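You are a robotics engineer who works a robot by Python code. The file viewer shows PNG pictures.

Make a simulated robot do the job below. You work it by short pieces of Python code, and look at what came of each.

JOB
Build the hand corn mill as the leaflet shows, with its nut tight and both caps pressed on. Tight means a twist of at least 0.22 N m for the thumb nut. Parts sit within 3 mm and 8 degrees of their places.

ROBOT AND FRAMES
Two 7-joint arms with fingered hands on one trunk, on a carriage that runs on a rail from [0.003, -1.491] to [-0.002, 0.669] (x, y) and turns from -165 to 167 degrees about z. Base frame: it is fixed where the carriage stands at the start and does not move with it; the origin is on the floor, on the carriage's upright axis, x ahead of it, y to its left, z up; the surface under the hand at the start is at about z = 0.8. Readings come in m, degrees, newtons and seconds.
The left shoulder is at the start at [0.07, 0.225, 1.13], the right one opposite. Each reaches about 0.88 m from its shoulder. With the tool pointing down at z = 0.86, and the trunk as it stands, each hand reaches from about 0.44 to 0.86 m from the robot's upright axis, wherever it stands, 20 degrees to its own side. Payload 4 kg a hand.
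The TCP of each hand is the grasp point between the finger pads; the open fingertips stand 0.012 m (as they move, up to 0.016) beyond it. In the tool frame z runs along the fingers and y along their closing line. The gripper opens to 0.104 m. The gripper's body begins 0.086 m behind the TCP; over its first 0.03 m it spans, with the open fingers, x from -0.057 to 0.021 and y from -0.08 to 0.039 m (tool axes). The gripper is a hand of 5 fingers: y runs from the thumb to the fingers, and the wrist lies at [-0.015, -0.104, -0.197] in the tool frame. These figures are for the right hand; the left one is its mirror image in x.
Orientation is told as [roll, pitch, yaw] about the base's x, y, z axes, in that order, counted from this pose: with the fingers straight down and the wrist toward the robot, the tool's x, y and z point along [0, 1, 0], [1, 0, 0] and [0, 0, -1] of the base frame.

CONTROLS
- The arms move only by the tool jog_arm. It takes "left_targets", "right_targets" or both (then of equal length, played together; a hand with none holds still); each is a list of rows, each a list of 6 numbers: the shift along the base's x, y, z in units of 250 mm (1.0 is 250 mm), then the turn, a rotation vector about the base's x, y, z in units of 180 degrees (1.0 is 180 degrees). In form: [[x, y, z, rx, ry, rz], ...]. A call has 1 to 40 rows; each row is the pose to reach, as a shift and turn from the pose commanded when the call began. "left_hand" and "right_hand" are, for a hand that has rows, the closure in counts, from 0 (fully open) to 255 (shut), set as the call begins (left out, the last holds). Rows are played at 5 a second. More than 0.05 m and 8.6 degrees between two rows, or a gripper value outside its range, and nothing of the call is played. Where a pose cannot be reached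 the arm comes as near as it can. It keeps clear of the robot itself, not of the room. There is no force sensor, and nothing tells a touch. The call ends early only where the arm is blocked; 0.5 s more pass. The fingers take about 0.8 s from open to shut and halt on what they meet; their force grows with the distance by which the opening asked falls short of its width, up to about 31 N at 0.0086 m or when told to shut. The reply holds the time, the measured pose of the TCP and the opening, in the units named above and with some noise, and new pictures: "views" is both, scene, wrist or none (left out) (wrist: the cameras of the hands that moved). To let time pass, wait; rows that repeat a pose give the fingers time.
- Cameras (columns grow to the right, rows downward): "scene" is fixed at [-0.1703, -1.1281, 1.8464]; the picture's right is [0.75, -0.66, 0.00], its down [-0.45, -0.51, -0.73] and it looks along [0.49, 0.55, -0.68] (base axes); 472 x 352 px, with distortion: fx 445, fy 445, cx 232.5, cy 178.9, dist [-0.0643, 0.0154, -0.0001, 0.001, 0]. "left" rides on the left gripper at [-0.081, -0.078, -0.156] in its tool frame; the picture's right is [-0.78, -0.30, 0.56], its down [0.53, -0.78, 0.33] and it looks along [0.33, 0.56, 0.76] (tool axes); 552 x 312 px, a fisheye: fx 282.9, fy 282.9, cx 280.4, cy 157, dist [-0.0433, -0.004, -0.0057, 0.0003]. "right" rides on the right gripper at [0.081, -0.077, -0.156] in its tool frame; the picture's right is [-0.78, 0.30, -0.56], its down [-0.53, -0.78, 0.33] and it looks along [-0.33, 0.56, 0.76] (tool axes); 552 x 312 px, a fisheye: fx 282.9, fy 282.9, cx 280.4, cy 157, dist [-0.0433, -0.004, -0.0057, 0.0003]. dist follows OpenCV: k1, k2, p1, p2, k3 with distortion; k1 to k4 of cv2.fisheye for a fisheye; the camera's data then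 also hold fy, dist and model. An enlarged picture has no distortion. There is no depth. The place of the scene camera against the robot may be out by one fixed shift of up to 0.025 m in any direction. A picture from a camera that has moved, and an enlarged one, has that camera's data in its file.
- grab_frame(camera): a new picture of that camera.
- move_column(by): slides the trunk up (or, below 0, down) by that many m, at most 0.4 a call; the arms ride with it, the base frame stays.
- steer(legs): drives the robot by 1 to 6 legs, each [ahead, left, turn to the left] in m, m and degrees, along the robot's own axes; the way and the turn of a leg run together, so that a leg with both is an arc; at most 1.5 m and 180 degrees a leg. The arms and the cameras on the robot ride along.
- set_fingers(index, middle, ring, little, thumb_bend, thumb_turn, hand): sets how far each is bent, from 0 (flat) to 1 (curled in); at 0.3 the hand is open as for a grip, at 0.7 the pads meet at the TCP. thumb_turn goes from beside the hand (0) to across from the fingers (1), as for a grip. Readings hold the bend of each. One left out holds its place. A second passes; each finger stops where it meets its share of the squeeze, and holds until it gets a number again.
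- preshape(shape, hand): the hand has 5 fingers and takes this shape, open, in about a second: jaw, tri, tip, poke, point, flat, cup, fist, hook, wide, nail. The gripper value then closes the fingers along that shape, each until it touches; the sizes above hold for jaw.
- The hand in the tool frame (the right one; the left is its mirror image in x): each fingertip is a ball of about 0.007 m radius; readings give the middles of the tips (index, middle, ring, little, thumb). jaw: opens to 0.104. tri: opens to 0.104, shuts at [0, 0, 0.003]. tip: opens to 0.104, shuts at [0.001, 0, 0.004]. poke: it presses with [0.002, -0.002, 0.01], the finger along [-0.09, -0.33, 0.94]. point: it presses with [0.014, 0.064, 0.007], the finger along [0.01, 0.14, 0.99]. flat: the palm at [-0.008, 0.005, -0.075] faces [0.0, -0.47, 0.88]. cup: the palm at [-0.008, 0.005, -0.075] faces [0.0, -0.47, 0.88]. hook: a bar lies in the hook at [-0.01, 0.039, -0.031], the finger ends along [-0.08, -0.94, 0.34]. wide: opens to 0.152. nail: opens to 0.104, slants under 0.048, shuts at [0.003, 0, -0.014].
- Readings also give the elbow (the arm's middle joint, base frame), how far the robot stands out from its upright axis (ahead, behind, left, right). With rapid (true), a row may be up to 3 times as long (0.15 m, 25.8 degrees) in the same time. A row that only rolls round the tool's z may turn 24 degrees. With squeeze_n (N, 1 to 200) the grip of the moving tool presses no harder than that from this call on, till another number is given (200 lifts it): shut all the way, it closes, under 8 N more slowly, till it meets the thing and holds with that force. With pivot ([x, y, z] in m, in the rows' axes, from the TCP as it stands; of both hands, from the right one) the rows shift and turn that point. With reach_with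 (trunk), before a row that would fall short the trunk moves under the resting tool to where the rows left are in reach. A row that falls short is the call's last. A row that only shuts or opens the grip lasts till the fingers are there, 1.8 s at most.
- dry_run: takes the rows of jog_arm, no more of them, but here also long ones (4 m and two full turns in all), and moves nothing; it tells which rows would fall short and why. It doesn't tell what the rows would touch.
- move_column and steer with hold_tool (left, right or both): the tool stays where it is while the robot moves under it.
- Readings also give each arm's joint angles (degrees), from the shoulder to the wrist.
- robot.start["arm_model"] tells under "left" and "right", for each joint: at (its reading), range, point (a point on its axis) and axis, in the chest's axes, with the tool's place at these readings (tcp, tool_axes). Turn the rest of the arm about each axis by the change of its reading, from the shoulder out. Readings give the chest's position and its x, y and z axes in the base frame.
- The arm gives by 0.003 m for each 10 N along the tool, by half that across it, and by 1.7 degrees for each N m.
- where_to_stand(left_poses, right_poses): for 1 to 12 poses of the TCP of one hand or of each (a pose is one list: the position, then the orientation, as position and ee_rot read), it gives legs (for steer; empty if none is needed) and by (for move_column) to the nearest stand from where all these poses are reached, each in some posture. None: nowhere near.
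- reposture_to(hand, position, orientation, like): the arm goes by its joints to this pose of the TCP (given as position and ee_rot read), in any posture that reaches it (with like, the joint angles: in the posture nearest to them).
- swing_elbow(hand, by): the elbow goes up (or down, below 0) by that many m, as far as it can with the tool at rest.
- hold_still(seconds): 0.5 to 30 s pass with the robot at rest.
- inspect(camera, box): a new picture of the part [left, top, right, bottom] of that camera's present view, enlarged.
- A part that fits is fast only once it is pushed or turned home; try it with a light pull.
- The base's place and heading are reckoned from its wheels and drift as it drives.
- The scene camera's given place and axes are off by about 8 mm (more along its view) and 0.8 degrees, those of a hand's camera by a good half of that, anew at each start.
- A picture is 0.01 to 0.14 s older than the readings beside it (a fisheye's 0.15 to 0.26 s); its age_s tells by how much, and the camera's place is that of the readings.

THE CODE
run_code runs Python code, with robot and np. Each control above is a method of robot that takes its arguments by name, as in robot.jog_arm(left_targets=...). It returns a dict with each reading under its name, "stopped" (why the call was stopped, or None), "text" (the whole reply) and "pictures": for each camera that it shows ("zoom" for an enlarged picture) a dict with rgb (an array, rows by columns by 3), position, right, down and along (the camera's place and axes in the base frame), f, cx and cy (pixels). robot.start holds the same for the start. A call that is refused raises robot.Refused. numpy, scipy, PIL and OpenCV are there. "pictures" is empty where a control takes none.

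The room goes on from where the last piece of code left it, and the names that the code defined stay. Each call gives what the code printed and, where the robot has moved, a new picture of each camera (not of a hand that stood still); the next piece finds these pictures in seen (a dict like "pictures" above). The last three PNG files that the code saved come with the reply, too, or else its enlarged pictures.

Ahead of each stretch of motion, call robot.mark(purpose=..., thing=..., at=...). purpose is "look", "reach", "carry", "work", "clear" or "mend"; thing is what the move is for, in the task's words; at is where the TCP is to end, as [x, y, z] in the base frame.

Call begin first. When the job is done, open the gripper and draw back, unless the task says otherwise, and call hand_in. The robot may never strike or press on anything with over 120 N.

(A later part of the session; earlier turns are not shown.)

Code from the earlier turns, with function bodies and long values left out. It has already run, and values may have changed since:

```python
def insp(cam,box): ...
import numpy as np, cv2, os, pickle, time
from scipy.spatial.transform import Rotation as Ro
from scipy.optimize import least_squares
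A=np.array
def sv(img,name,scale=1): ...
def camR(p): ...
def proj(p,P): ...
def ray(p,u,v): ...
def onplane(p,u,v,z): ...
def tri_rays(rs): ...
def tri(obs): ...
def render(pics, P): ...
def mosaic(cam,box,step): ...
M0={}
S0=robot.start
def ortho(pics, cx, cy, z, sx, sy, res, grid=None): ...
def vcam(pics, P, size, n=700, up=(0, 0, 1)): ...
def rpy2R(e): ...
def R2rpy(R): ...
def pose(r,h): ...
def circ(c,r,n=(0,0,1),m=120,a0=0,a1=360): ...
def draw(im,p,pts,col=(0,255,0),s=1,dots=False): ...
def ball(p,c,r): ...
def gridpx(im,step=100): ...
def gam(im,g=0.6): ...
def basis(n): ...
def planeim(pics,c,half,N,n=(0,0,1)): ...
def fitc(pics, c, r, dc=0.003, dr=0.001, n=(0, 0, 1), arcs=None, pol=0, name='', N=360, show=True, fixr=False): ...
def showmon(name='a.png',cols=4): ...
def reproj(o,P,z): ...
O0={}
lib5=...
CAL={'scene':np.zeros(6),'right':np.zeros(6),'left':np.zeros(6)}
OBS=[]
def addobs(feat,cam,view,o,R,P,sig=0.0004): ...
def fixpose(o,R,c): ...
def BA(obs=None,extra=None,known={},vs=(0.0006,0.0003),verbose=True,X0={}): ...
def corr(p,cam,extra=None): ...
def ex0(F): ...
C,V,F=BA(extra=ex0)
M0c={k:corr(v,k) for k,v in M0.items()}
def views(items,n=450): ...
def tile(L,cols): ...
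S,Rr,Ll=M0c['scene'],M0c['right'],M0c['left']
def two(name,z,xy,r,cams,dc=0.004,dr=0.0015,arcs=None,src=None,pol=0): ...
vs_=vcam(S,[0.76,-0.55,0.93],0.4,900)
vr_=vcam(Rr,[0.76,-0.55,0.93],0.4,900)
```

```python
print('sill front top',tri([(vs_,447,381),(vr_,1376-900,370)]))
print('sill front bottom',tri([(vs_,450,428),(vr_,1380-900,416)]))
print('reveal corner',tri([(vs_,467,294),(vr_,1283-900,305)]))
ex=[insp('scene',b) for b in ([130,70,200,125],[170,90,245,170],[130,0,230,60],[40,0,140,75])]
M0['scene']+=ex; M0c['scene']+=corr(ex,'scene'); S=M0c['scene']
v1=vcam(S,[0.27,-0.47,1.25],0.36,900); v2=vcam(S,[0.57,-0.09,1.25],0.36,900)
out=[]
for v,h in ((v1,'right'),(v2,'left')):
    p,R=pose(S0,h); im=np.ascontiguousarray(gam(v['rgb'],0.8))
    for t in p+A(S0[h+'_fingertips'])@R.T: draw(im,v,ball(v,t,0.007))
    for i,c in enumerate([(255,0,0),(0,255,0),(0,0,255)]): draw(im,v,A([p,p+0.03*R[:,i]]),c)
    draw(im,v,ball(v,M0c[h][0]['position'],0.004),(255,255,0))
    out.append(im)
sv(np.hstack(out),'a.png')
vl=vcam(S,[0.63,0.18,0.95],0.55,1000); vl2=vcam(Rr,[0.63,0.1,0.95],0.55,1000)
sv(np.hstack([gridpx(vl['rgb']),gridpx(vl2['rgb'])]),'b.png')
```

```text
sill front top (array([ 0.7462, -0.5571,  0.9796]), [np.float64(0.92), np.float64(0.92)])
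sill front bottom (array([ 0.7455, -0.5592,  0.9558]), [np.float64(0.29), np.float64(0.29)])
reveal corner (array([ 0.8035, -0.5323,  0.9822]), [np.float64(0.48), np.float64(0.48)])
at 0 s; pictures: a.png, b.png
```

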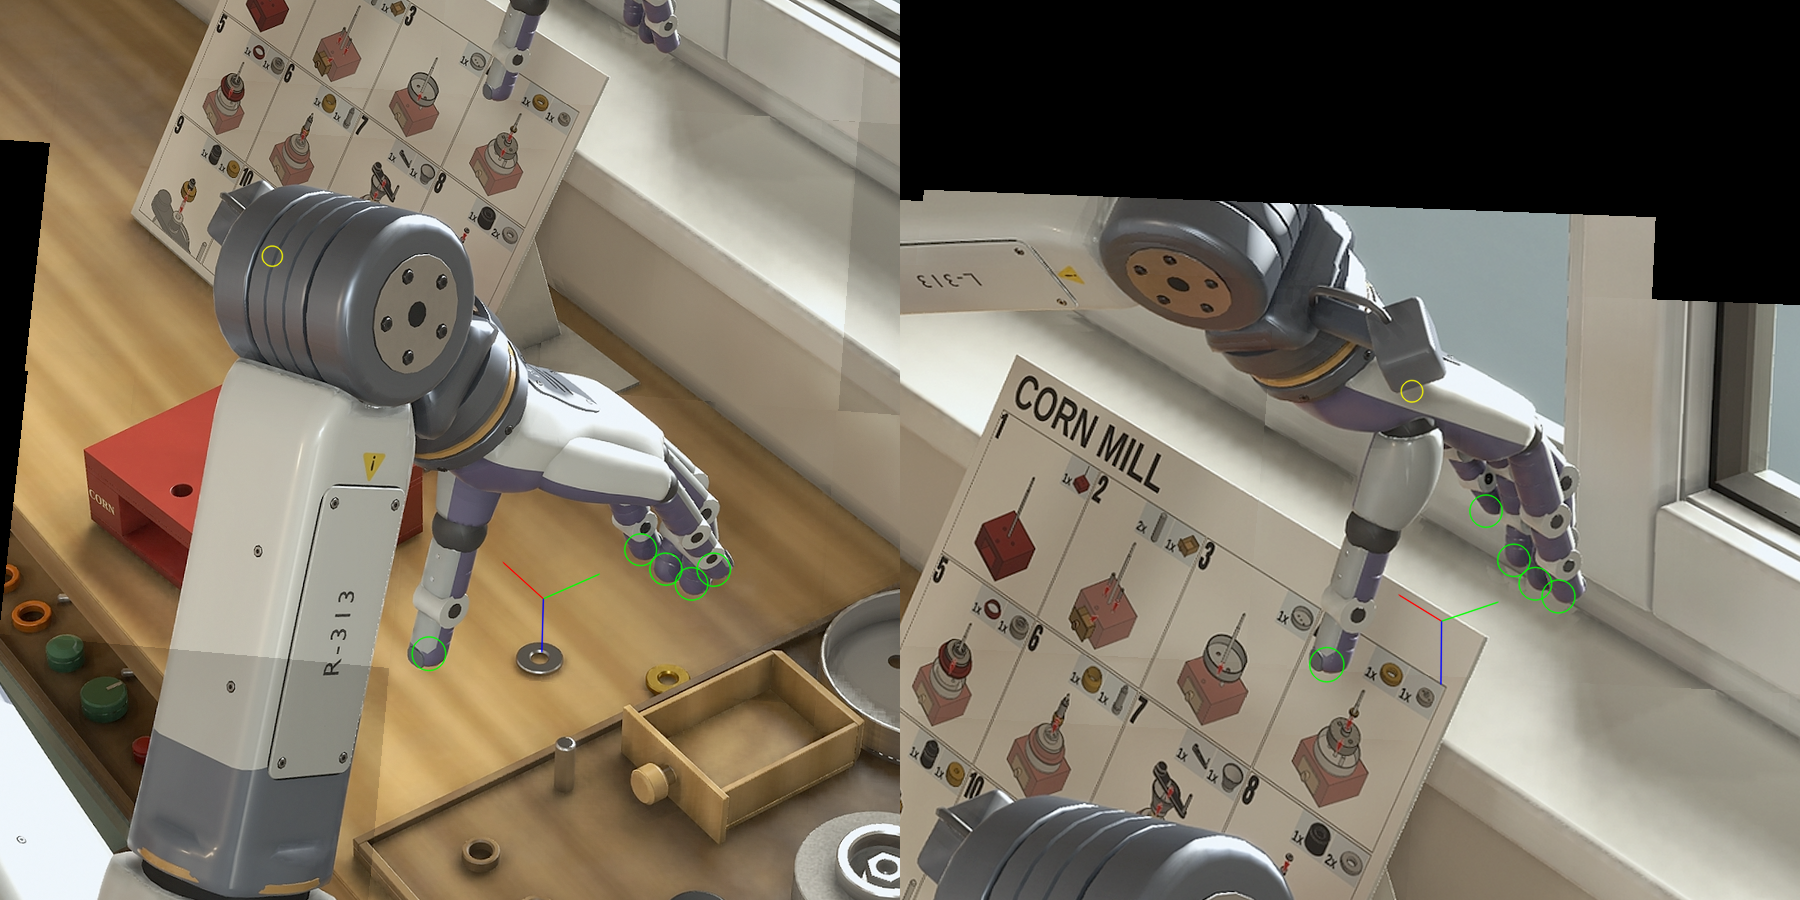

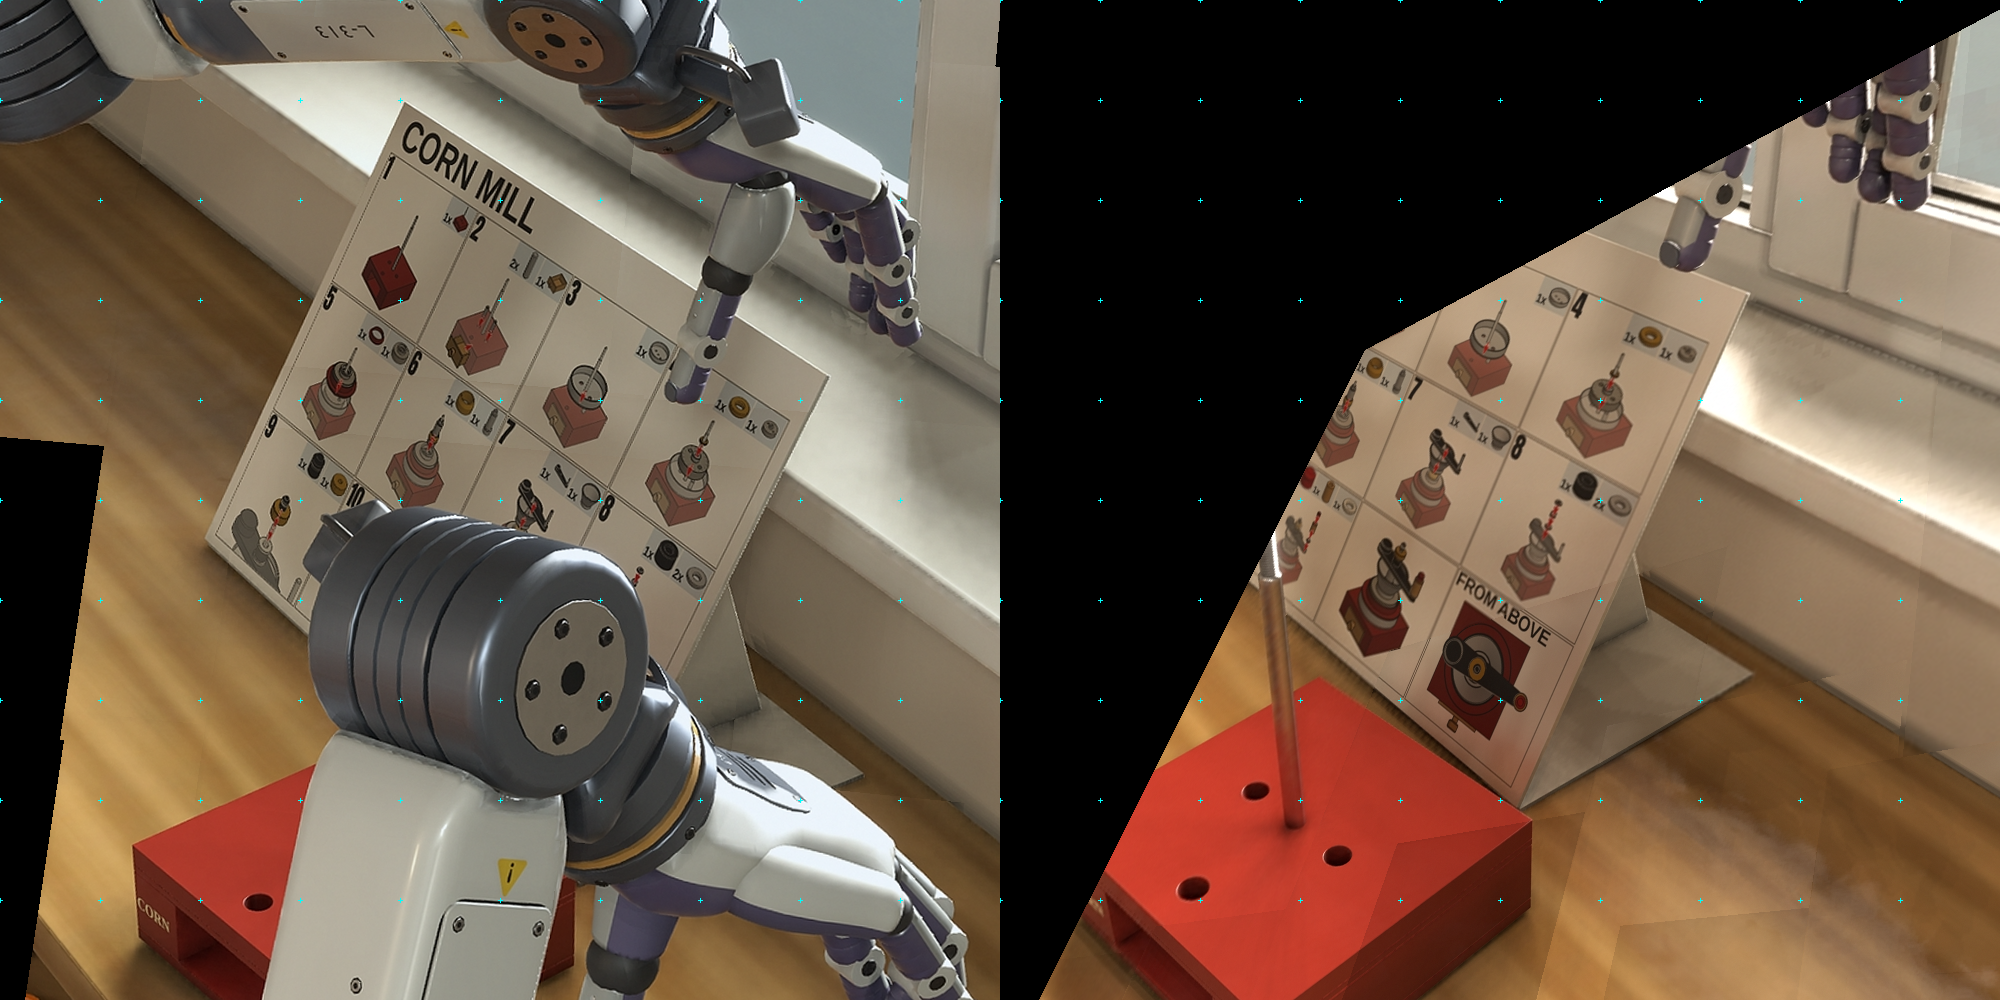

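```python
print('leaflet top right',tri([(vl,829,376),(vl2,750,294)])); print('leaflet foot',tri([(vl,864,776),(vl2,753,676)]))
lib6=r'''
AM=robot.start['arm_model']
def rodr(a,t):
    K=A([[0,-a[2],a[1]],[a[2],0,-a[0]],[-a[1],a[0],0]]); return np.eye(3)+np.sin(t)*K+(1-np.cos(t))*K@K
_AM={h:dict(at=A(m['at']),pt=A(m['point']),ax=A(m['axis'])/np.linalg.norm(A(m['axis']),axis=1)[:,None],tcp=A(m['tcp']),R=A(m['tool_axes']).T,rng=A(m['range'])) for h,m in AM.items()}
def fk(h,q):
    m=_AM[h]; R=np.eye(3); t=np.zeros(3); pts=[]; axs=[]
    for i in range(7):
        pts.append(R@m['pt'][i]+t); axs.append(R@m['ax'][i])
        Ri=rodr(m['ax'][i],np.radians(q[i]-m['at'][i])); t=t+R@(m['pt'][i]-Ri@m['pt'][i]); R=R@Ri
    return R@m['tcp']+t,R@m['R'],A(pts),A(axs)
def ik(h,p,R,q0,it=80,null=0.15):
    m=_AM[h]; q=A(q0,float).copy(); lo,hi=m['rng'].T; mid=(lo+hi)/2; half=(hi-lo)/2
    for k in range(it):
        tp,tR,pts,axs=fk(h,q); e=np.r_[p-tp,0.3*Ro.from_matrix(R@tR.T).as_rotvec()]
        J=np.vstack([np.cross(axs,tp-pts).T,0.3*axs.T]); Ji=J.T@np.linalg.inv(J@J.T+2e-4*np.eye(6))
        dq=Ji@e
        if k<it-10: 
            g=-((q-mid)/half)**5; nv=np.linalg.svd(J)[2][-1]; dq=dq+null*nv*(nv@g)
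        dq*=min(1,0.3/(np.abs(dq).max()+1e-9)); q=np.clip(q+np.degrees(dq),lo,hi)
    return q,np.linalg.norm(e),np.min(np.minimum(q-lo,hi-q)),pts
def Rz(d): return Ro.from_euler('z',d,degrees=True).as_matrix()
'''
open('/workdir/lib5.py','w').write(lib6); exec(lib6)
SH=A([0.4535,0.0348])
PR={'pin2':([0.473,-0.29,0.84],[15,0,0]),'pinR':([0.457,0.004,0.885],[15,0,7]),
'drawer':([0.56,-0.33,0.835],[0,0,90]),'drawerIn':([0.30,0.055,0.835],[0,0,97]),
'drawer2':([0.56,-0.33,0.835],[0,0,-90]),'drawerIn2':([0.30,0.055,0.835],[0,0,-83]),
'pan':([0.711,-0.35,0.82],[33,0,-45]),'panHi':([*SH,1.06],[33,0,-38]),'panLo':([*SH,0.875],[33,0,-38]),
'bed':([0.718,-0.66,0.84],[30,0,-20]),'bedHi':([*SH,1.08],[30,0,-13]),'bedLo':([*SH,0.90],[30,0,-13]),
'sleeve':([0.772,-0.768,0.86],[45,0,-75]),'slvHi':([*SH,1.10],[45,0,-8]),
'collar':([0.651,-0.79,0.82],[30,0,-70]),'spacer':([0.39,-0.79,0.82],[0,0,-40]),'redcap':([0.513,-0.797,0.82],[0,0,0]),'wC':([0.367,-0.513,0.80],[0,0,90]),
'nutA':([*SH,1.02],[0,0,110]),'nutB':([*SH,1.02],[0,0,-20]),'crank':([0.46,-0.487,0.82],[0,0,0])}
seeds=[AM['right']['at'],[40,40,40,80,40,-40,0],[50,20,-20,80,0,0,0],[40,60,60,70,-60,40,100]]
for y0,hd,cz in ((-0.25,0,1.13),(-0.24,20,1.13),(-0.24,20,1.2),(-0.3,30,1.15)):
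    print('stand',y0,hd,cz); Rc=Rz(hd); c=A([0,y0,cz])
    for k,(p,e) in PR.items():
        best=max((ik('right',Rc.T@(A(p)-c),Rc.T@rpy2R(e),s) for s in seeds[:3]),key=lambda s:(s[1]<0.002)*100+s[2]-1000*s[1])
        print('  %-9s err %.3f margin %4.0f'%(k,best[1],best[2]),best[0].round(0),'elbow',(Rc@best[3][3]+c).round(2))
```

```text
0 [  37.  -23.   -8.   76.  -62. -115.   84.] elbow [ 0.27 -0.34  0.89]
  drawerIn2 err 0.396 margin    0 [   7.  -23.  -49.   62.  -69. -115.  107.] elbow [ 0.12 -0.33  0.83]
  pan       err 0.000 margin   29 [ 37.   6. -28.  84.  -6. -74.  84.] elbow [ 0.29 -0.5   0.87]
  panHi     err 0.029 margin    0 [ 107.  -23.  -87.   78.   60. -101.  149.] elbow [ 0.36 -0.32  1.22]
  panLo     err 0.054 margin    0 [  48.  -23.  -76.   78.   -6. -106.  125.] elbow [ 0.3  -0.32  0.93]
  bed       err 0.000 margin   52 [ 42.  35.  -8.  62.  50. -63.  18.] elbow [ 0.27 -0.67  0.94]
  bedHi     err 0.000 margin    8 [107. -15. -84.  86.  60. -86. 127.] elbow [ 0.38 -0.37  1.23]
  bedLo     err 0.000 margin    6 [ 59. -17. -77.  89.  14. -94. 111.] elbow [ 0.35 -0.36  0.97]
  sleeve    err 0.000 margin   32 [ 49.   9.  31.  59. -17. -49.  58.] elbow [ 0.33 -0.54  0.92]
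  slvHi     err 0.000 margin   14 [ 92.  -9. -75.  97.  42. -84. 127.] elbow [ 0.4  -0.4   1.15]
  collar    err 0.000 margin   51 [ 28.  50. -16.  81.  22. -64.  88.] elbow [ 0.19 -0.73  0.94]
  spacer    err 0.000 margin   24 [-16.  39.  35. 120.  28. -87.  31.] elbow [ 0.01 -0.7   0.88]
  redcap    err 0.000 margin   53 [ -0.  77.  -5.  91.  75. -48.   3.] elbow [ 0.09 -0.81  1.05]
  wC        err 0.000 margin   25 [ 56.  80. -78. 119. 108. -53. -64.] elbow [ 0.14 -0.81  1.09]
  nutA      err 0.000 margin    4 [ 92. -19. -75.  53. 106. -74. -39.] elbow [ 0.39 -0.35  1.15]
  nutB      err 0.120 margin    0 [ 110.  -23.  -93.   58.   77. -100.  108.] elbow [ 0.36 -0.32  1.23]
  crank     err 0.000 margin   13 [ 14.  46. -24. 131.  27. -87.  43.] elbow [ 0.15 -0.71  0.9 ]
stand -0.24 20 1.13
  pin2      err 0.000 margin    3 [ 25.  60. -44. 141.  26. -84.  88.] elbow [ 0.32 -0.67  0.97]
  pinR      err 0.000 margin    9 [  43.    2.  -53.  108.    7. -106.   75.] elbow [ 0.37 -0.34  0.89]
  drawer    err 0.000 margin   41 [ 58.  68. -67. 103. 103. -57. -46.] elbow [ 0.37 -0.68  1.06]
  drawerIn  err 0.000 margin   30 [ 62.   7. -80. 105.  54. -67.  17.] elbow [ 0.43 -0.34  0.97]
  drawer2   err 0.013 margin    0 [  32.  -23.   14.   99.  -75. -115.   69.] elbow [ 0.27 -0.24  0.87]
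  drawerIn2 err 0.347 margin    0 [  20.  -23.  -29.   71.  -77. -115.  105.] elbow [ 0.21 -0.25  0.85]
  pan       err 0.000 margin   33 [ 19.  10.   5. 103. -10. -79.  70.] elbow [ 0.28 -0.44  0.82]
  panHi     err 0.101 margin    0 [  47.  -23.  -39.   98.  -45. -115.   83.] elbow [ 0.31 -0.21  0.93]
  panLo     err 0.000 margin    3 [  25.  -20.  -49.   97.  -41. -107.  102.] elbow [ 0.23 -0.25  0.85]
  bed       err 0.000 margin   59 [  2.  58.  20.  75.  68. -56.  23.] elbow [ 0.27 -0.69  0.96]
  bedHi     err 0.000 margin    0 [  84.    2.  -65.  105.   39. -115.  121.] elbow [ 0.46 -0.31  1.1 ]
  bedLo     err 0.000 margin   10 [  34.   -9.  -50.  107.  -15. -105.   88.] elbow [ 0.31 -0.3   0.86]
  sleeve    err 0.000 margin   59 [ 18.  41.  31.  73.   9. -56.  76.] elbow [ 0.31 -0.61  0.9 ]
  slvHi     err 0.000 margin   10 [  79.    8.  -61.  115.   32. -105.  124.] elbow [ 0.47 -0.34  1.07]
  collar    err 0.000 margin   45 [ -1.  38.  44.  89.  15. -70.  62.] elbow [ 0.23 -0.63  0.87]
  spacer    err 0.000 margin   24 [-28.  21.  73. 120.  32. -88.  12.] elbow [ 0.06 -0.61  0.85]
  redcap    err 0.000 margin   37 [-25.  42.  63.  94.  58. -78. -21.] elbow [ 0.14 -0.68  0.91]
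  wC        err 0.000 margin   17 [-12. 123. -50. 127.  12.  26.  35.] elbow [ 0.29 -0.69  1.3 ]
  nutA      err 0.000 margin   35 [ 88.  12. -72.  82.  99. -73. -21.] elbow [ 0.48 -0.36  1.12]
  nutB      err 0.164 margin    0 [  53.  -23.  -30.   82.  -45. -115.   51.] elbow [ 0.34 -0.21  0.96]
  crank     err 0.000 margin    2 [-31.  41.  26. 142.  30. -83.  37.] elbow [ 0.11 -0.68  0.91]
stand -0.24 20 1.2
  pin2      err 0.000 margin   10 [ -9.  20.  -8. 134.   6. -84.  45.] elbow [ 0.15 -0.54  0.88]
  pinR      err 0.000 margin   19 [ 32.   0. -51. 105.  -3. -96.  70.] elbow [ 0.32 -0.35  0.92]
  drawer    err 0.000 margin   46 [ 51.  65. -69.  98. 101. -51. -51.] elbow [ 0.37 -0.67  1.11]
  drawerIn  err 0.000 margin   30 [ 50.   7. -79. 100.  46. -64.   9.] elbow [ 0.4  -0.36  0.98]
  drawer2   err 0.000 margin    2 [  25.  -21.   12.   94.  -67. -112.   80.] elbow [ 0.25 -0.27  0.92]
  drawerIn2 err 0.253 margin    0 [  21.  -23.  -35.   62.  -50. -115.  130.] elbow [ 0.21 -0.25  0.92]
  pan       err 0.000 margin   45 [ 16.  28. -14.  96.  -3. -70.  94.] elbow [ 0.29 -0.54  0.91]
  panHi     err 0.044 margin    0 [  38.  -23.  -44.   99.  -42. -115.   91.] elbow [ 0.28 -0.22  0.97]
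  panLo     err 0.000 margin    6 [  21.  -17.  -51.   92.  -41. -100.  109.] elbow [ 0.22 -0.28  0.9 ]
  bed       err 0.000 margin   61 [  5.  49.  21.  69.  63. -54.  14.] elbow [ 0.27 -0.66  0.99]
  bedHi     err 0.028 margin    0 [  52.  -11.  -48.  108.   -3. -115.   91.] elbow [ 0.37 -0.26  1.01]
  bedLo     err 0.000 margin   17 [ 27.  -6. -52. 103. -19. -95.  91.] elbow [ 0.28 -0.32  0.9 ]
  sleeve    err 0.000 margin   56 [ 20.  33.  36.  66.   4. -47.  70.] elbow [ 0.31 -0.57  0.94]
  slvHi     err 0.000 margin    9 [  54.    1.  -52.  117.    8. -106.  105.] elbow [ 0.4  -0.32  1.01]
  collar    err 0.000 margin   53 [  3.  30.  46.  82.  10. -61.  56.] elbow [ 0.23 -0.59  0.91]
  spacer    err 0.000 margin   29 [-22.  13.  70. 115.  25. -79.   4.] elbow [ 0.07 -0.55  0.89]
  redcap    err 0.000 margin   43 [-23.  37.  58.  88.  56. -70. -26.] elbow [ 0.13 -0.67  0.96]
  wC        err 0.000 margin   24 [-21. 110. -44. 120.   3.  20.  39.] elbow [ 0.3  -0.71  1.29]
  nutA      err 0.000 margin   36 [ 81.  13. -74.  84.  93. -68. -23.] elbow [ 0.47 -0.37  1.15]
  nutB      err 0.099 margin    0 [  45.  -23.  -37.   83.  -38. -115.   61.] elbow [ 0.31 -0.21  0.99]
  crank     err 0.000 margin    9 [-29.  25.  22. 135.  20. -76.  23.] elbow [ 0.07 -0.61  0.92]
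stand -0.3 30 1.15
  pin2      err 0.000 margin    2 [ -5.  15.  -5. 142.   0. -98.  46.] elbow [ 0.21 -0.54  0.82]
  pinR      err 0.000 margin   10 [  36.   -1.  -44.  104.   -5. -105.   70.] elbow [ 0.35 -0.33  0.89]
  drawer    err 0.000 margin   36 [ 47.  76. -62. 108.  99. -49. -39.] elbow [ 0.41 -0.7   1.09]
  drawerIn  err 0.000 margin   31 [ 58.   8. -76. 100.  48. -67.  18.] elbow [ 0.44 -0.34  0.97]
  drawer2   err 0.010 margin    0 [  31.  -23.   20.  100.  -77. -115.   74.] elbow [ 0.26 -0.26  0.89]
  drawerIn2 err 0.328 margin    0 [  32.  -23.  -19.   61.  -63. -115.  123.] elbow [ 0.26 -0.25  0.9 ]
  pan       err 0.000 margin   33 [ 13.  33.  -9. 106.  -2. -82.  98.] elbow [ 0.34 -0.57  0.87]
  panHi     err 0.076 margin    0 [  47.  -23.  -34.   93.  -48. -115.   88.] elbow [ 0.31 -0.22  0.95]
  panLo     err 0.000 margin    4 [  28.  -19.  -44.   90.  -42. -107.  108.] elbow [ 0.25 -0.27  0.88]
  bed       err 0.000 margin   50 [ -9.  44.  45.  86.  54. -65.  23.] elbow [ 0.28 -0.68  0.92]
  bedHi     err 0.027 margin    0 [  50.  -23.  -31.  102.  -28. -115.   71.] elbow [ 0.32 -0.21  0.96]
  bedLo     err 0.000 margin   13 [  32.   -8.  -45.  102.  -21. -102.   90.] elbow [ 0.31 -0.31  0.88]
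  sleeve    err 0.000 margin   53 [ 12.  30.  52.  84.   1. -60.  68.] elbow [ 0.33 -0.58  0.87]
  slvHi     err 0.000 margin    2 [  60.   -0.  -46.  112.    7. -113.  105.] elbow [ 0.43 -0.29  0.99]
  collar    err 0.000 margin   43 [ -3.  26.  61.  98.   8. -72.  55.] elbow [ 0.25 -0.6   0.85]
  spacer    err 0.000 margin   17 [-29.   7.  82. 127.  30. -87.  10.] elbow [ 0.06 -0.59  0.86]
  redcap    err 0.000 margin   34 [-29.  28.  75. 103.  54. -81. -21.] elbow [ 0.14 -0.68  0.89]
  wC        err 0.000 margin   12 [  7. 117. -72. 132.   8.  15.  36.] elbow [ 0.32 -0.73  1.29]
  nutA      err 0.000 margin   40 [ 85.  17. -71.  82.  94. -71. -17.] elbow [ 0.5  -0.37  1.13]
  nutB      err 0.132 margin    0 [  54.  -23.  -25.   77.  -46. -115.   58.] elbow [ 0.33 -0.21  0.98]
  crank     err 0.021 margin    0 [-30.  19.  30. 144.  17. -88.  26.] elbow [ 0.11 -0.64  0.87]
at 0 s; pictures: none, as the robot has not moved
```

```python
PL={'pin1':([0.4075,-0.152,0.835],[-15,0,0]),'pinL':([0.4497,0.0656,0.885],[-15,0,7]),
'drawer':([0.56,-0.33,0.835],[0,0,-90]),'drawerIn':([0.30,0.055,0.835],[0,0,-83]),
'pan':([0.711,-0.35,0.825],[-33,0,45]),'panHi':([*SH,1.06],[-33,0,52]),'panLo':([*SH,0.88],[-33,0,52]),'panMid':([0.55,-0.25,1.0],[-33,0,48]),
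'wB':([0.587,-0.245,0.80],[0,0,0]),'wBHi':([*SH,1.05],[0,0,0])}
PR={'pin2':([0.473,-0.29,0.84],[15,0,10]),'pinR':([0.457,0.004,0.885],[15,0,25]),
'drawer':([0.56,-0.33,0.835],[0,0,90]),'drawerIn':([0.30,0.055,0.835],[0,0,97]),
'bed':([0.718,-0.66,0.84],[30,0,0]),'bedHi':([*SH,1.08],[30,0,7]),'bedLo':([*SH,0.90],[30,0,7]),
'ring':([0.711,-0.514,0.83],[33,0,-40]),'Hi40':([*SH,1.08],[33,0,40]),'Lo40':([*SH,0.90],[33,0,40]),
'sleeve':([0.772,-0.768,0.86],[45,0,-75]),'slvHi':([*SH,1.10],[45,0,45]),
'collar':([0.651,-0.79,0.82],[30,0,-20]),'spacer':([0.39,-0.79,0.82],[0,0,-20]),'wC':([0.367,-0.513,0.80],[0,0,90]),
'nutA':([*SH,1.02],[0,0,150]),'nutB':([*SH,1.02],[0,0,30]),'crank':([0.46,-0.487,0.82],[0,0,0]),'crankHi':([*SH,1.05],[0,0,37])}
sR=[[40,20,-40,100,0,-80,70],[70,40,-70,90,90,-60,-20]]
sL=[[40,20,40,100,0,80,-70],[70,40,70,90,-90,60,20],[40,20,-40,100,0,80,-70],[114,0,-86,64,-102,88,-116],[60,20,-60,90,-60,80,-60]]
def best(h,p,e,y0,hd,cz,seeds):
    Rc=Rz(hd); c=A([0,y0,cz])
    b=max((ik(h,Rc.T@(A(p)-c),Rc.T@rpy2R(e),s,50) for s in seeds),key=lambda s:(s[1]<0.002)*100+s[2]-1000*s[1])
    return b,(Rc@b[3][3]+c)
print(fk('left',[40,20,-40,100,0,80,-70])[0],fk('left',[40,20,-40,100,0,-80,70])[0],fk('right',[40,20,-40,100,0,-80,70])[0])
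sL=[[40,20,-40,100,0,80,-70],[70,40,-70,90,-90,60,20],[114,0,-86,64,-102,88,-116]]
print(' '*22,' '.join('%8s'%k for k in PL))
stands=[(-0.25,0,1.18),(-0.3,0,1.18),(-0.25,10,1.18),(-0.3,10,1.18),(-0.35,10,1.18),(-0.3,10,1.25),(-0.35,20,1.18)]
for st in stands:
    print('L %-20s'%(st,),' '.join('%8s'%('%.0f'%b[2] if b[1]<0.002 else 'X%.2f'%b[1]) for b in [best('left',p,e,*st,sL)[0] for p,e in PL.values()]))
print(' '*22,' '.join('%7s'%k[:7] for k in PR))
for st in stands:
    print('R %-20s'%(st,),' '.join('%7s'%('%.0f'%b[2] if b[1]<0.002 else 'X%.2f'%b[1]) for b in [best('right',p,e,*st,sR)[0] for p,e in PR.values()]))
d=robot.dry_run(left_targets=[[-0.4,0,-0.5,0,0,0]]); print(d['text']); print(d.keys())
```

```text
[0.3952 0.0535 0.0751] [ 0.6689  0.121  -0.2561] [ 0.6688 -0.1209 -0.2561]
                           pin1     pinL   drawer drawerIn      pan    panHi    panLo   panMid       wB     wBHi
L (-0.25, 0, 1.18)            2       15       33       17       15    X0.01    X0.03       30       25       10
L (-0.3, 0, 1.18)             5       20       36       23       23        1    X0.02       24       22       13
L (-0.25, 10, 1.18)           7       22       20       22    X0.03        5    X0.01       28       26       17
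L (-0.3, 10, 1.18)            9       26       27       28        8        8        0       32       26       20
L (-0.35, 10, 1.18)          14       32       34       35       17       12        5       28       25       24
L (-0.3, 10, 1.25)            0       32       24       35        2        8    X0.06       26       20       19
L (-0.35, 20, 1.18)          18       33       17       41        1       19        7       33       28       30
                          pin2    pinR  drawer drawerI     bed   bedHi   bedLo    ring    Hi40    Lo40  sleeve   slvHi  collar  spacer      wC    nutA    nutB   crank crankHi
R (-0.25, 0, 1.18)          23      17      49       8      31      14      14      62      19      19      51      21      46      31      29   X0.11       5      17       7
R (-0.3, 0, 1.18)           27       8      49   X0.02      44       6       6      57      11      11      54      13      59      24      26   X0.25   X0.05      17   X0.03
R (-0.25, 10, 1.18)         16      28      53      18      46      25      24      53      32      32      61      34      53      30      24       5      17      11      19
R (-0.3, 10, 1.18)          19      20      54      10      56      17      16      52      24      24      62      26      65      22      20   X0.13       8      10      10
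R (-0.35, 10, 1.18)         24      11      55       1      64       9       8      52      15      15      57      18      67      15      18   X0.12   X0.02      11       0
R (-0.3, 10, 1.25)          27      19      59       9      45      17      16      60      24      22      56      26      55      30      29   X0.13       8      19      10
R (-0.35, 20, 1.18)         16      24      47      13      70      21      19      44      28      28      56      31      39      14      13   X0.06      12       5      14
every row is in reach
left fingertips at the last pose, as now bent (base frame): [[0.577, -0.094, 1.03], [0.578, -0.077, 1.029], [0.579, -0.06, 1.033], [0.576, -0.045, 1.052], [0.46, -0.088, 1.031]]
dict_keys(['stopped', 'text', 'every row is in reach', 'left fingertips at the last pose, as now bent (base frame)', 'pictures'])
at 0 s; pictures: scene
```

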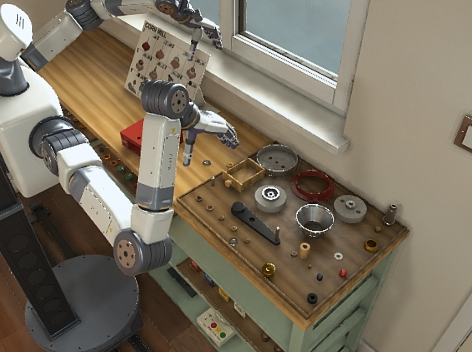

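```python
sL=sR
stands=[(-0.2,0,1.18),(-0.25,0,1.18),(-0.25,5,1.18),(-0.25,10,1.18),(-0.3,10,1.18),(-0.3,10,1.25),(-0.25,5,1.25),(-0.2,-5,1.22)]
print(' '*22,' '.join('%8s'%k for k in PL))
for st in stands:
    print('L %-20s'%(st,),' '.join('%8s'%('%.0f'%b[2] if b[1]<0.002 else 'X%.2f'%b[1]) for b in [best('left',p,e,*st,sL)[0] for p,e in PL.values()]))
print(' '*22,' '.join('%7s'%k[:7] for k in PR))
for st in stands:
    print('R %-20s'%(st,),' '.join('%7s'%('%.0f'%b[2] if b[1]<0.002 else 'X%.2f'%b[1]) for b in [best('right',p,e,*st,sR)[0] for p,e in PR.values()]))
st=(-0.26,5,1.2)
for k,(p,e) in PL.items():
    b,el=best('left',p,e,*st,sL); print(k,b[0].round(0),round(b[2]),el.round(2))
for k,(p,e) in PR.items():
    b,el=best('right',p,e,*st,sL); print(k,b[0].round(0),round(b[2]),el.round(2))
```

```text
pin1     pinL   drawer drawerIn      pan    panHi    panLo   panMid       wB     wBHi
L (-0.2, 0, 1.18)            11       12       27       12        5    X0.02        4        3       33        9
L (-0.25, 0, 1.18)            9       15       35       17       14    X0.01        5        4       37       10
L (-0.25, 5, 1.18)           12       18       27       20        7        2        8        4       35       14
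L (-0.25, 10, 1.18)          16       22       19       22    X0.02        5       12        7       28       17
L (-0.3, 10, 1.18)           14       26       26       28        8        8       14        9       35       20
L (-0.3, 10, 1.25)           22       32       23       35        3        7       21       16       33       19
L (-0.25, 5, 1.25)           20       24       24       27        0        2       16       14       32       12
L (-0.2, -5, 1.22)           13       12       33       14       10    X0.06        6        9       38        4
                          pin2    pinR  drawer drawerI     bed   bedHi   bedLo    ring    Hi40    Lo40  sleeve   slvHi  collar  spacer      wC    nutA    nutB   crank crankHi
R (-0.2, 0, 1.18)           21      25      47      16   X0.01      22      22      65      27      28      40      28      24      40      34   X0.01      14      18      15
R (-0.25, 0, 1.18)          23      17      49       8      31      14      14      62      19      19      51      21      46      31      29   X0.11       5      17       7
R (-0.25, 5, 1.18)          20      22      51      13      40      19      19      57      25      26      57      27      50      30      26   X0.06      11      14      13
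R (-0.25, 10, 1.18)         16      28      53      18      46      25      24      53      32      32      61      34      53      30      24       5      17      11      19
R (-0.3, 10, 1.18)          19      20      54      10      56      17      16      52      24      24      62      26      65      22      20   X0.13       8      10      10
R (-0.3, 10, 1.25)          27      19      59       9      45      17      16      60      24      22      56      26      55      30      29   X0.13       8      19      10
R (-0.25, 5, 1.25)          27      22      55      13      22      19      19      63      26      25      45      28      36      38      35   X0.06      11      22      13
R (-0.2, -5, 1.22)          29      19      47      12   X0.03      17      17      57      21      21      18      22   X0.02      45      41   X0.11       8      26      10
pin1 [ 37.  45. -71. 130.  17. -72.  80.] 14 [0.19 0.21 1.  ]
pinL [ 45.  78. -66. 124.  46. -45.  65.] 20 [0.09 0.3  1.15]
drawer [ 63.   5. -74.  63.  86. -62. -48.] 28 [0.35 0.01 1.05]
drawerIn [ 37.  86. -68. 122. 108. -46. -71.] 22 [0.05 0.31 1.17]
pan [ 55. -15. -65.  43.  -2. -63. 116.] 8 [ 0.33 -0.11  1.02]
panHi [ 64.  72. -57. 142.  44. -89. 122.] 2 [0.13 0.3  1.16]
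panLo [ 14.  61. -41. 133.   8. -75. 119.] 11 [0.08 0.27 1.03]
panMid [  34.   -7.  -42.  111.  -19. -108.   88.] 7 [ 0.26 -0.06  0.93]
wB [ 55.  12. -78.  84.  22. -74.  68.] 35 [0.32 0.05 1.01]
wBHi [ 81.  71. -70. 131.  65. -79.  55.] 13 [0.15 0.3  1.19]
pin2 [ 43.  43. -70. 122.  24. -68.  76.] 22 [ 0.29 -0.68  1.01]
pinR [ 61.  -2. -82.  89.  31. -71.  75.] 21 [ 0.38 -0.42  1.04]
drawer [ 56.  38. -67.  84.  92. -63. -51.] 52 [ 0.34 -0.65  1.05]
drawerIn [ 56. -12. -88.  83.  55. -58.   1.] 11 [ 0.35 -0.37  1.02]
bed [ 47.  43. -25.  41.  86. -57. -16.] 39 [ 0.31 -0.68  1.04]
bedHi [ 87.  -5. -80.  94.  46. -79. 107.] 18 [ 0.42 -0.4   1.18]
bedLo [ 53.  -5. -77.  90.  16. -74.  96.] 18 [ 0.35 -0.4   1.  ]
ring [ 37.  44. -45.  85.  22. -52.  94.] 59 [ 0.27 -0.69  1.  ]
Hi40 [ 83.   1. -76.  87.  70. -57.  62.] 24 [ 0.43 -0.44  1.16]
Lo40 [ 60.   1. -78.  82.  53. -48.  54.] 24 [ 0.38 -0.44  1.03]
sleeve [ 36.  38. -15.  58.   7. -45. 100.] 56 [ 0.28 -0.67  0.99]
slvHi [ 79.   3. -71.  84.  83. -51.  51.] 26 [ 0.42 -0.45  1.14]
collar [ 27.  56. -16.  52.  89. -46.  -3.] 50 [ 0.22 -0.75  1.03]
spacer [ 44. 105. -91. 113.  21. -25.  89.] 31 [ 0.07 -0.81  1.25]
wC [ 33.  80. -67. 116. 104. -44. -69.] 28 [ 0.17 -0.8   1.14]
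nutA [ 89. -23. -76.  21. 113. -96. -90.] 0 [ 0.38 -0.3   1.2 ]
nutB [ 91. -14. -88.  81.  56. -79.  73.] 9 [ 0.4  -0.35  1.21]
crank [ 38.  68. -70. 128.  21. -66.  77.] 16 [ 0.21 -0.78  1.09]
crankHi [ 95. -12. -87.  81.  61. -76.  65.] 11 [ 0.41 -0.36  1.23]
at 0 s; pictures: none, as the robot has not moved
```

```python
robot.mark(purpose='reach',thing='dowel',at=[0.4075,-0.152,0.835])
r=robot.move_column(by=0.08); print(r['stopped'])
r=robot.steer(legs=[[0,-0.28,0],[0,0,8]]); print(r['text'])
LAST=r
for i in range(3):
    g=robot.grab_frame(camera='left'); print(g['text'][:400]); print(g['pictures']['left']['position'],g['pictures']['left']['along'])
```

```text
None
time: 4.8
left_position: [0.6265, -0.2785, 1.2392]
left_ee_rot: [0.1, 0.1, 7.8]
left_opening: 0.1035
left_shape: jaw
left_bend: [0.3, 0.3, 0.3, 0.3, 0.3, 0.97]
left_fingertips: [[-0.0064, 0.0577, 0.0029], [0.011, 0.059, 0.0043], [0.0275, 0.0601, 0.0], [0.0431, 0.0566, -0.0186], [-0.0006, -0.0594, 0.0018]]
left_joint angles: [114.8, 0.0, -86.2, 63.9, -102.6, 87.9, -116.2]
left_elbow: [0.3481, -0.0202, 1.352]
right_position: [0.3755, -0.7033, 1.2366]
right_ee_rot: [0.1, 0.1, 7.8]
right_opening: 0.1038
right_shape: jaw
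right_bend: [0.3, 0.3, 0.3, 0.3, 0.3, 0.97]
right_fingertips: [[0.0067, 0.0579, 0.0033], [-0.0103, 0.0587, 0.0033], [-0.0278, 0.0588, -0.0002], [-0.0427, 0.0575, -0.0186], [-0.0008, -0.0595, 0.0016]]
right_joint angles: [-9.3, 77.8, 71.1, 117.8, 93.8, -115.2, 17.9]
right_elbow: [0.1479, -0.8177, 1.1541]
trunk travel left (down, up): [-0.703, 0.237]
robot x, y, heading: [0.0032, -0.2709, 7.7]
stands out: [0.695, 0.317, 1.17, 1.441]
chest position: [0.0007, -0.2732, 1.2097]
chest axes: [[0.9908, 0.1356, 0.0002], [-0.1356, 0.9908, 0.0003], [-0.0002, -0.0003, 1.0]]
taken
[ 0.5605 -0.3684  1.3937] [ 0.5067  0.4054 -0.7609]
taken
[ 0.5605 -0.3684  1.3937] [ 0.5067  0.4054 -0.7609]
taken
[ 0.5605 -0.3684  1.3937] [ 0.5067  0.4054 -0.7609]
at 5 s; pictures: scene, right, left
```

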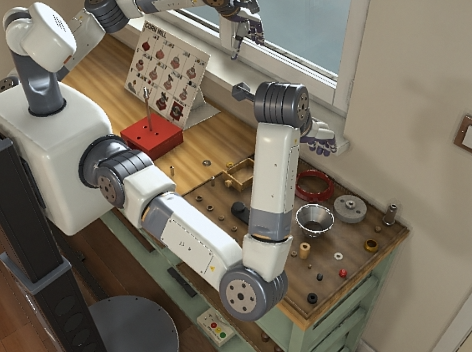

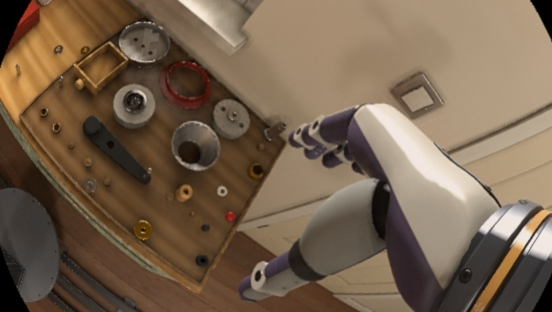

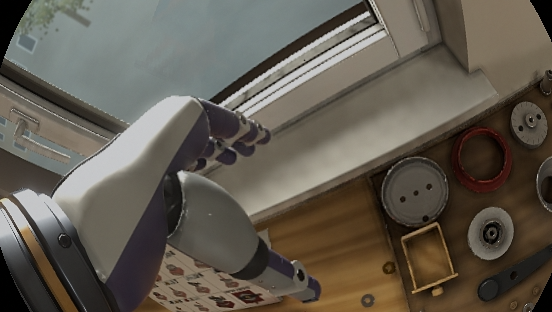

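```python
M1={}
M1['scene']=mosaic('scene',[118,18,222,166],(52,37))+mosaic('scene',[160,150,232,203],(72,53))
M1['right']=mosaic('right',[0,10,300,290],(44,44))
M1['left']=mosaic('left',[344,80,552,312],(42,40))+mosaic('left',[160,262,300,312],(46,50))
S1=corr(M1['scene'],'scene')
v=vcam(S1,[0.60,0.2,0.95],0.62,1200); sv(gridpx(v['rgb']),'a.png')
vS=vcam(S1,[0.4535,0.0348,0.94],0.30,1000); sv(gridpx(vS['rgb']),'b.png')
```

```text
at 5 s; pictures: a.png, b.png
```

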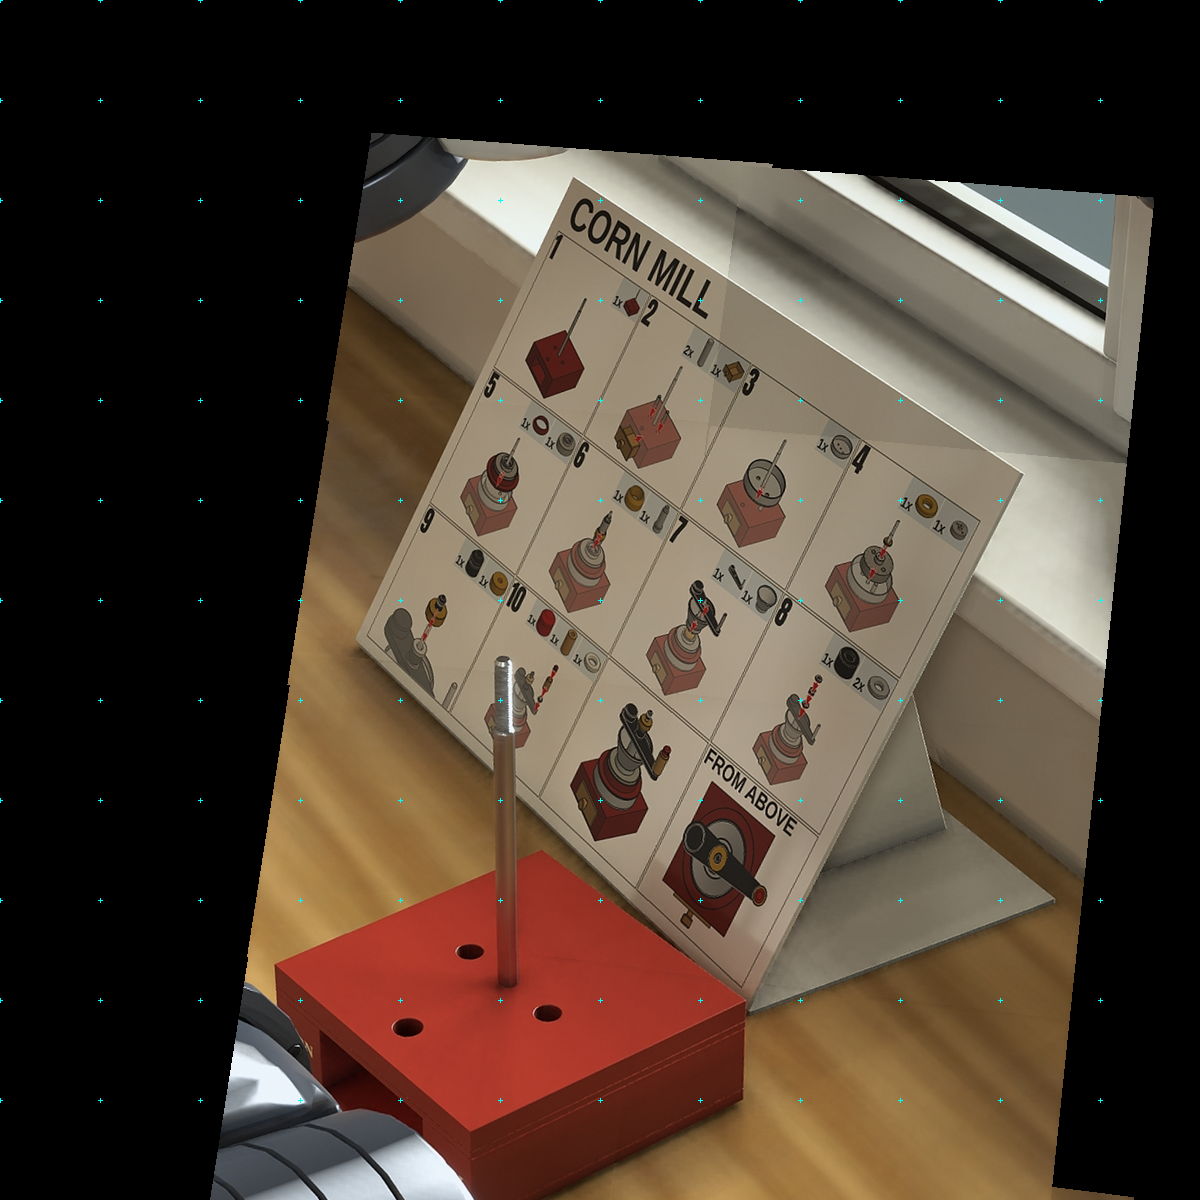

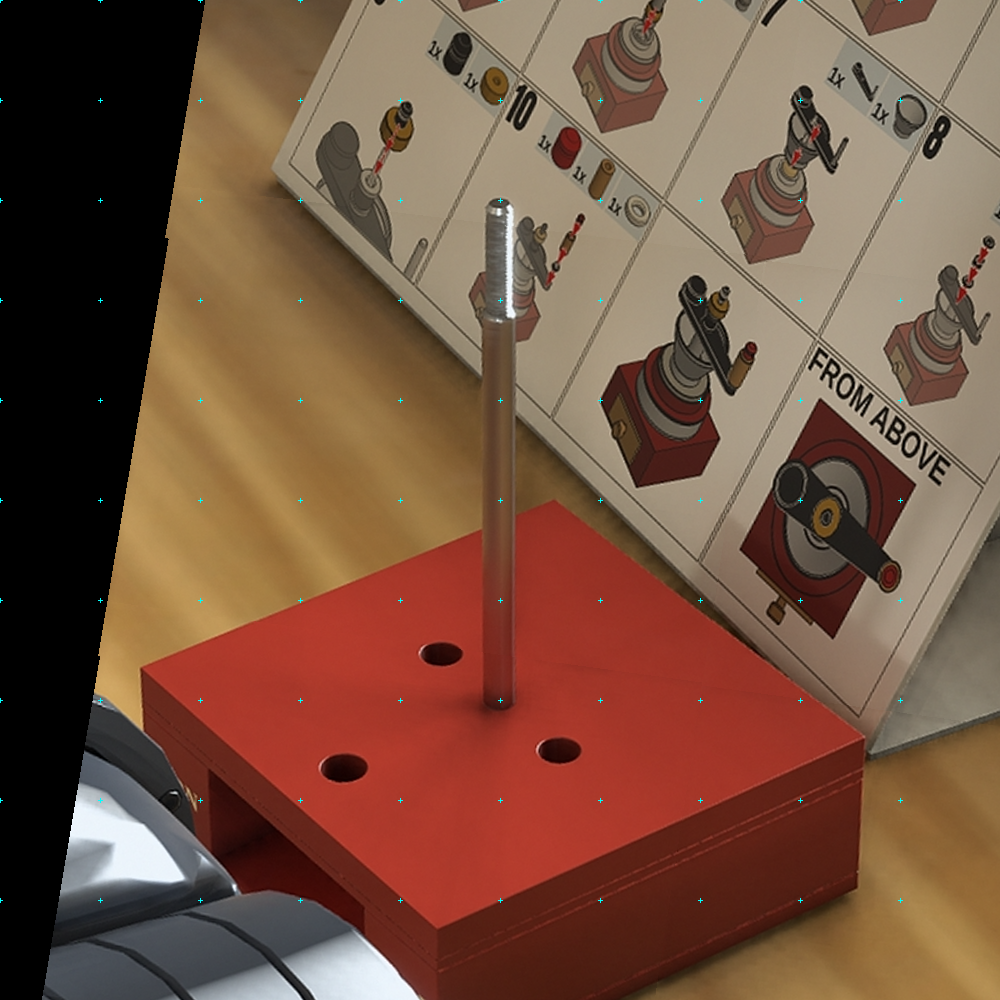

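```python
def onaxis(p,u,v,xy):
    d=ray(p,u,v); o=p['position']; t=((A(xy)-o[:2])@d[:2])/(d[:2]@d[:2]); return o+t*d
print('top',onaxis(vS,499.5,204,SH),'shoulder',onaxis(vS,499,318,SH),'foot',onaxis(vS,498,701,SH))
cs=[onplane(vS,u,v_,0.8654) for u,v_ in ((141,669),(555,500),(864,738),(438,929))]; print(A(cs),np.mean(cs,0))
print('bottom',onaxis(vS,857,888,cs[2][:2]))
def onface(p,u,v,P0,n):
    d=ray(p,u,v); o=p['position']; return o+d*((P0-o)@n)/(d@n)
nf=Rz(7.1)@A([1,0,0.]); 
print('slot',onface(vS,209,768,cs[0],nf),onface(vS,365,903,cs[0],nf),onface(vS,211,858,cs[0],nf))
src=np.float32([[573,177],[1022,473],[749,1012],[358,640]]); W,H=2100,1750
Hm=cv2.getPerspectiveTransform(np.float32([[0,0],[W,0],[W,H],[0,H]]),src)
uu,vv=np.meshgrid(np.arange(W),np.arange(H)); q=cv2.perspectiveTransform(np.stack([uu,vv],-1).astype(np.float32),Hm)
Q=v['position']+1.5*(v['along']+((q[...,0]-v['cx'])/v['f'])[...,None]*v['right']+((q[...,1]-v['cy'])/v['f'])[...,None]*v['down'])
LF=np.clip(render(S1,Q)*1.6,0,255).astype(np.uint8)
sv(LF[180:1230],'a.png',0.9); sv(LF[1180:],'b.png',0.9)
```

```text
top [0.4535 0.0348 1.043 ] shoulder [0.4534 0.0349 1.0042] foot [0.4531 0.035  0.8652]
[[ 0.3635  0.1023  0.8654]
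 [ 0.5219  0.1234  0.8654]
 [ 0.542  -0.0351  0.8654]
 [ 0.3843 -0.0556  0.8654]] [0.4529 0.0338 0.8654]
bottom [ 0.5421 -0.0351  0.8074]
slot [0.3682 0.0646 0.8502] [ 0.3787 -0.0198  0.8522] [0.3681 0.0655 0.8148]
at 5 s; pictures: a.png, b.png
```

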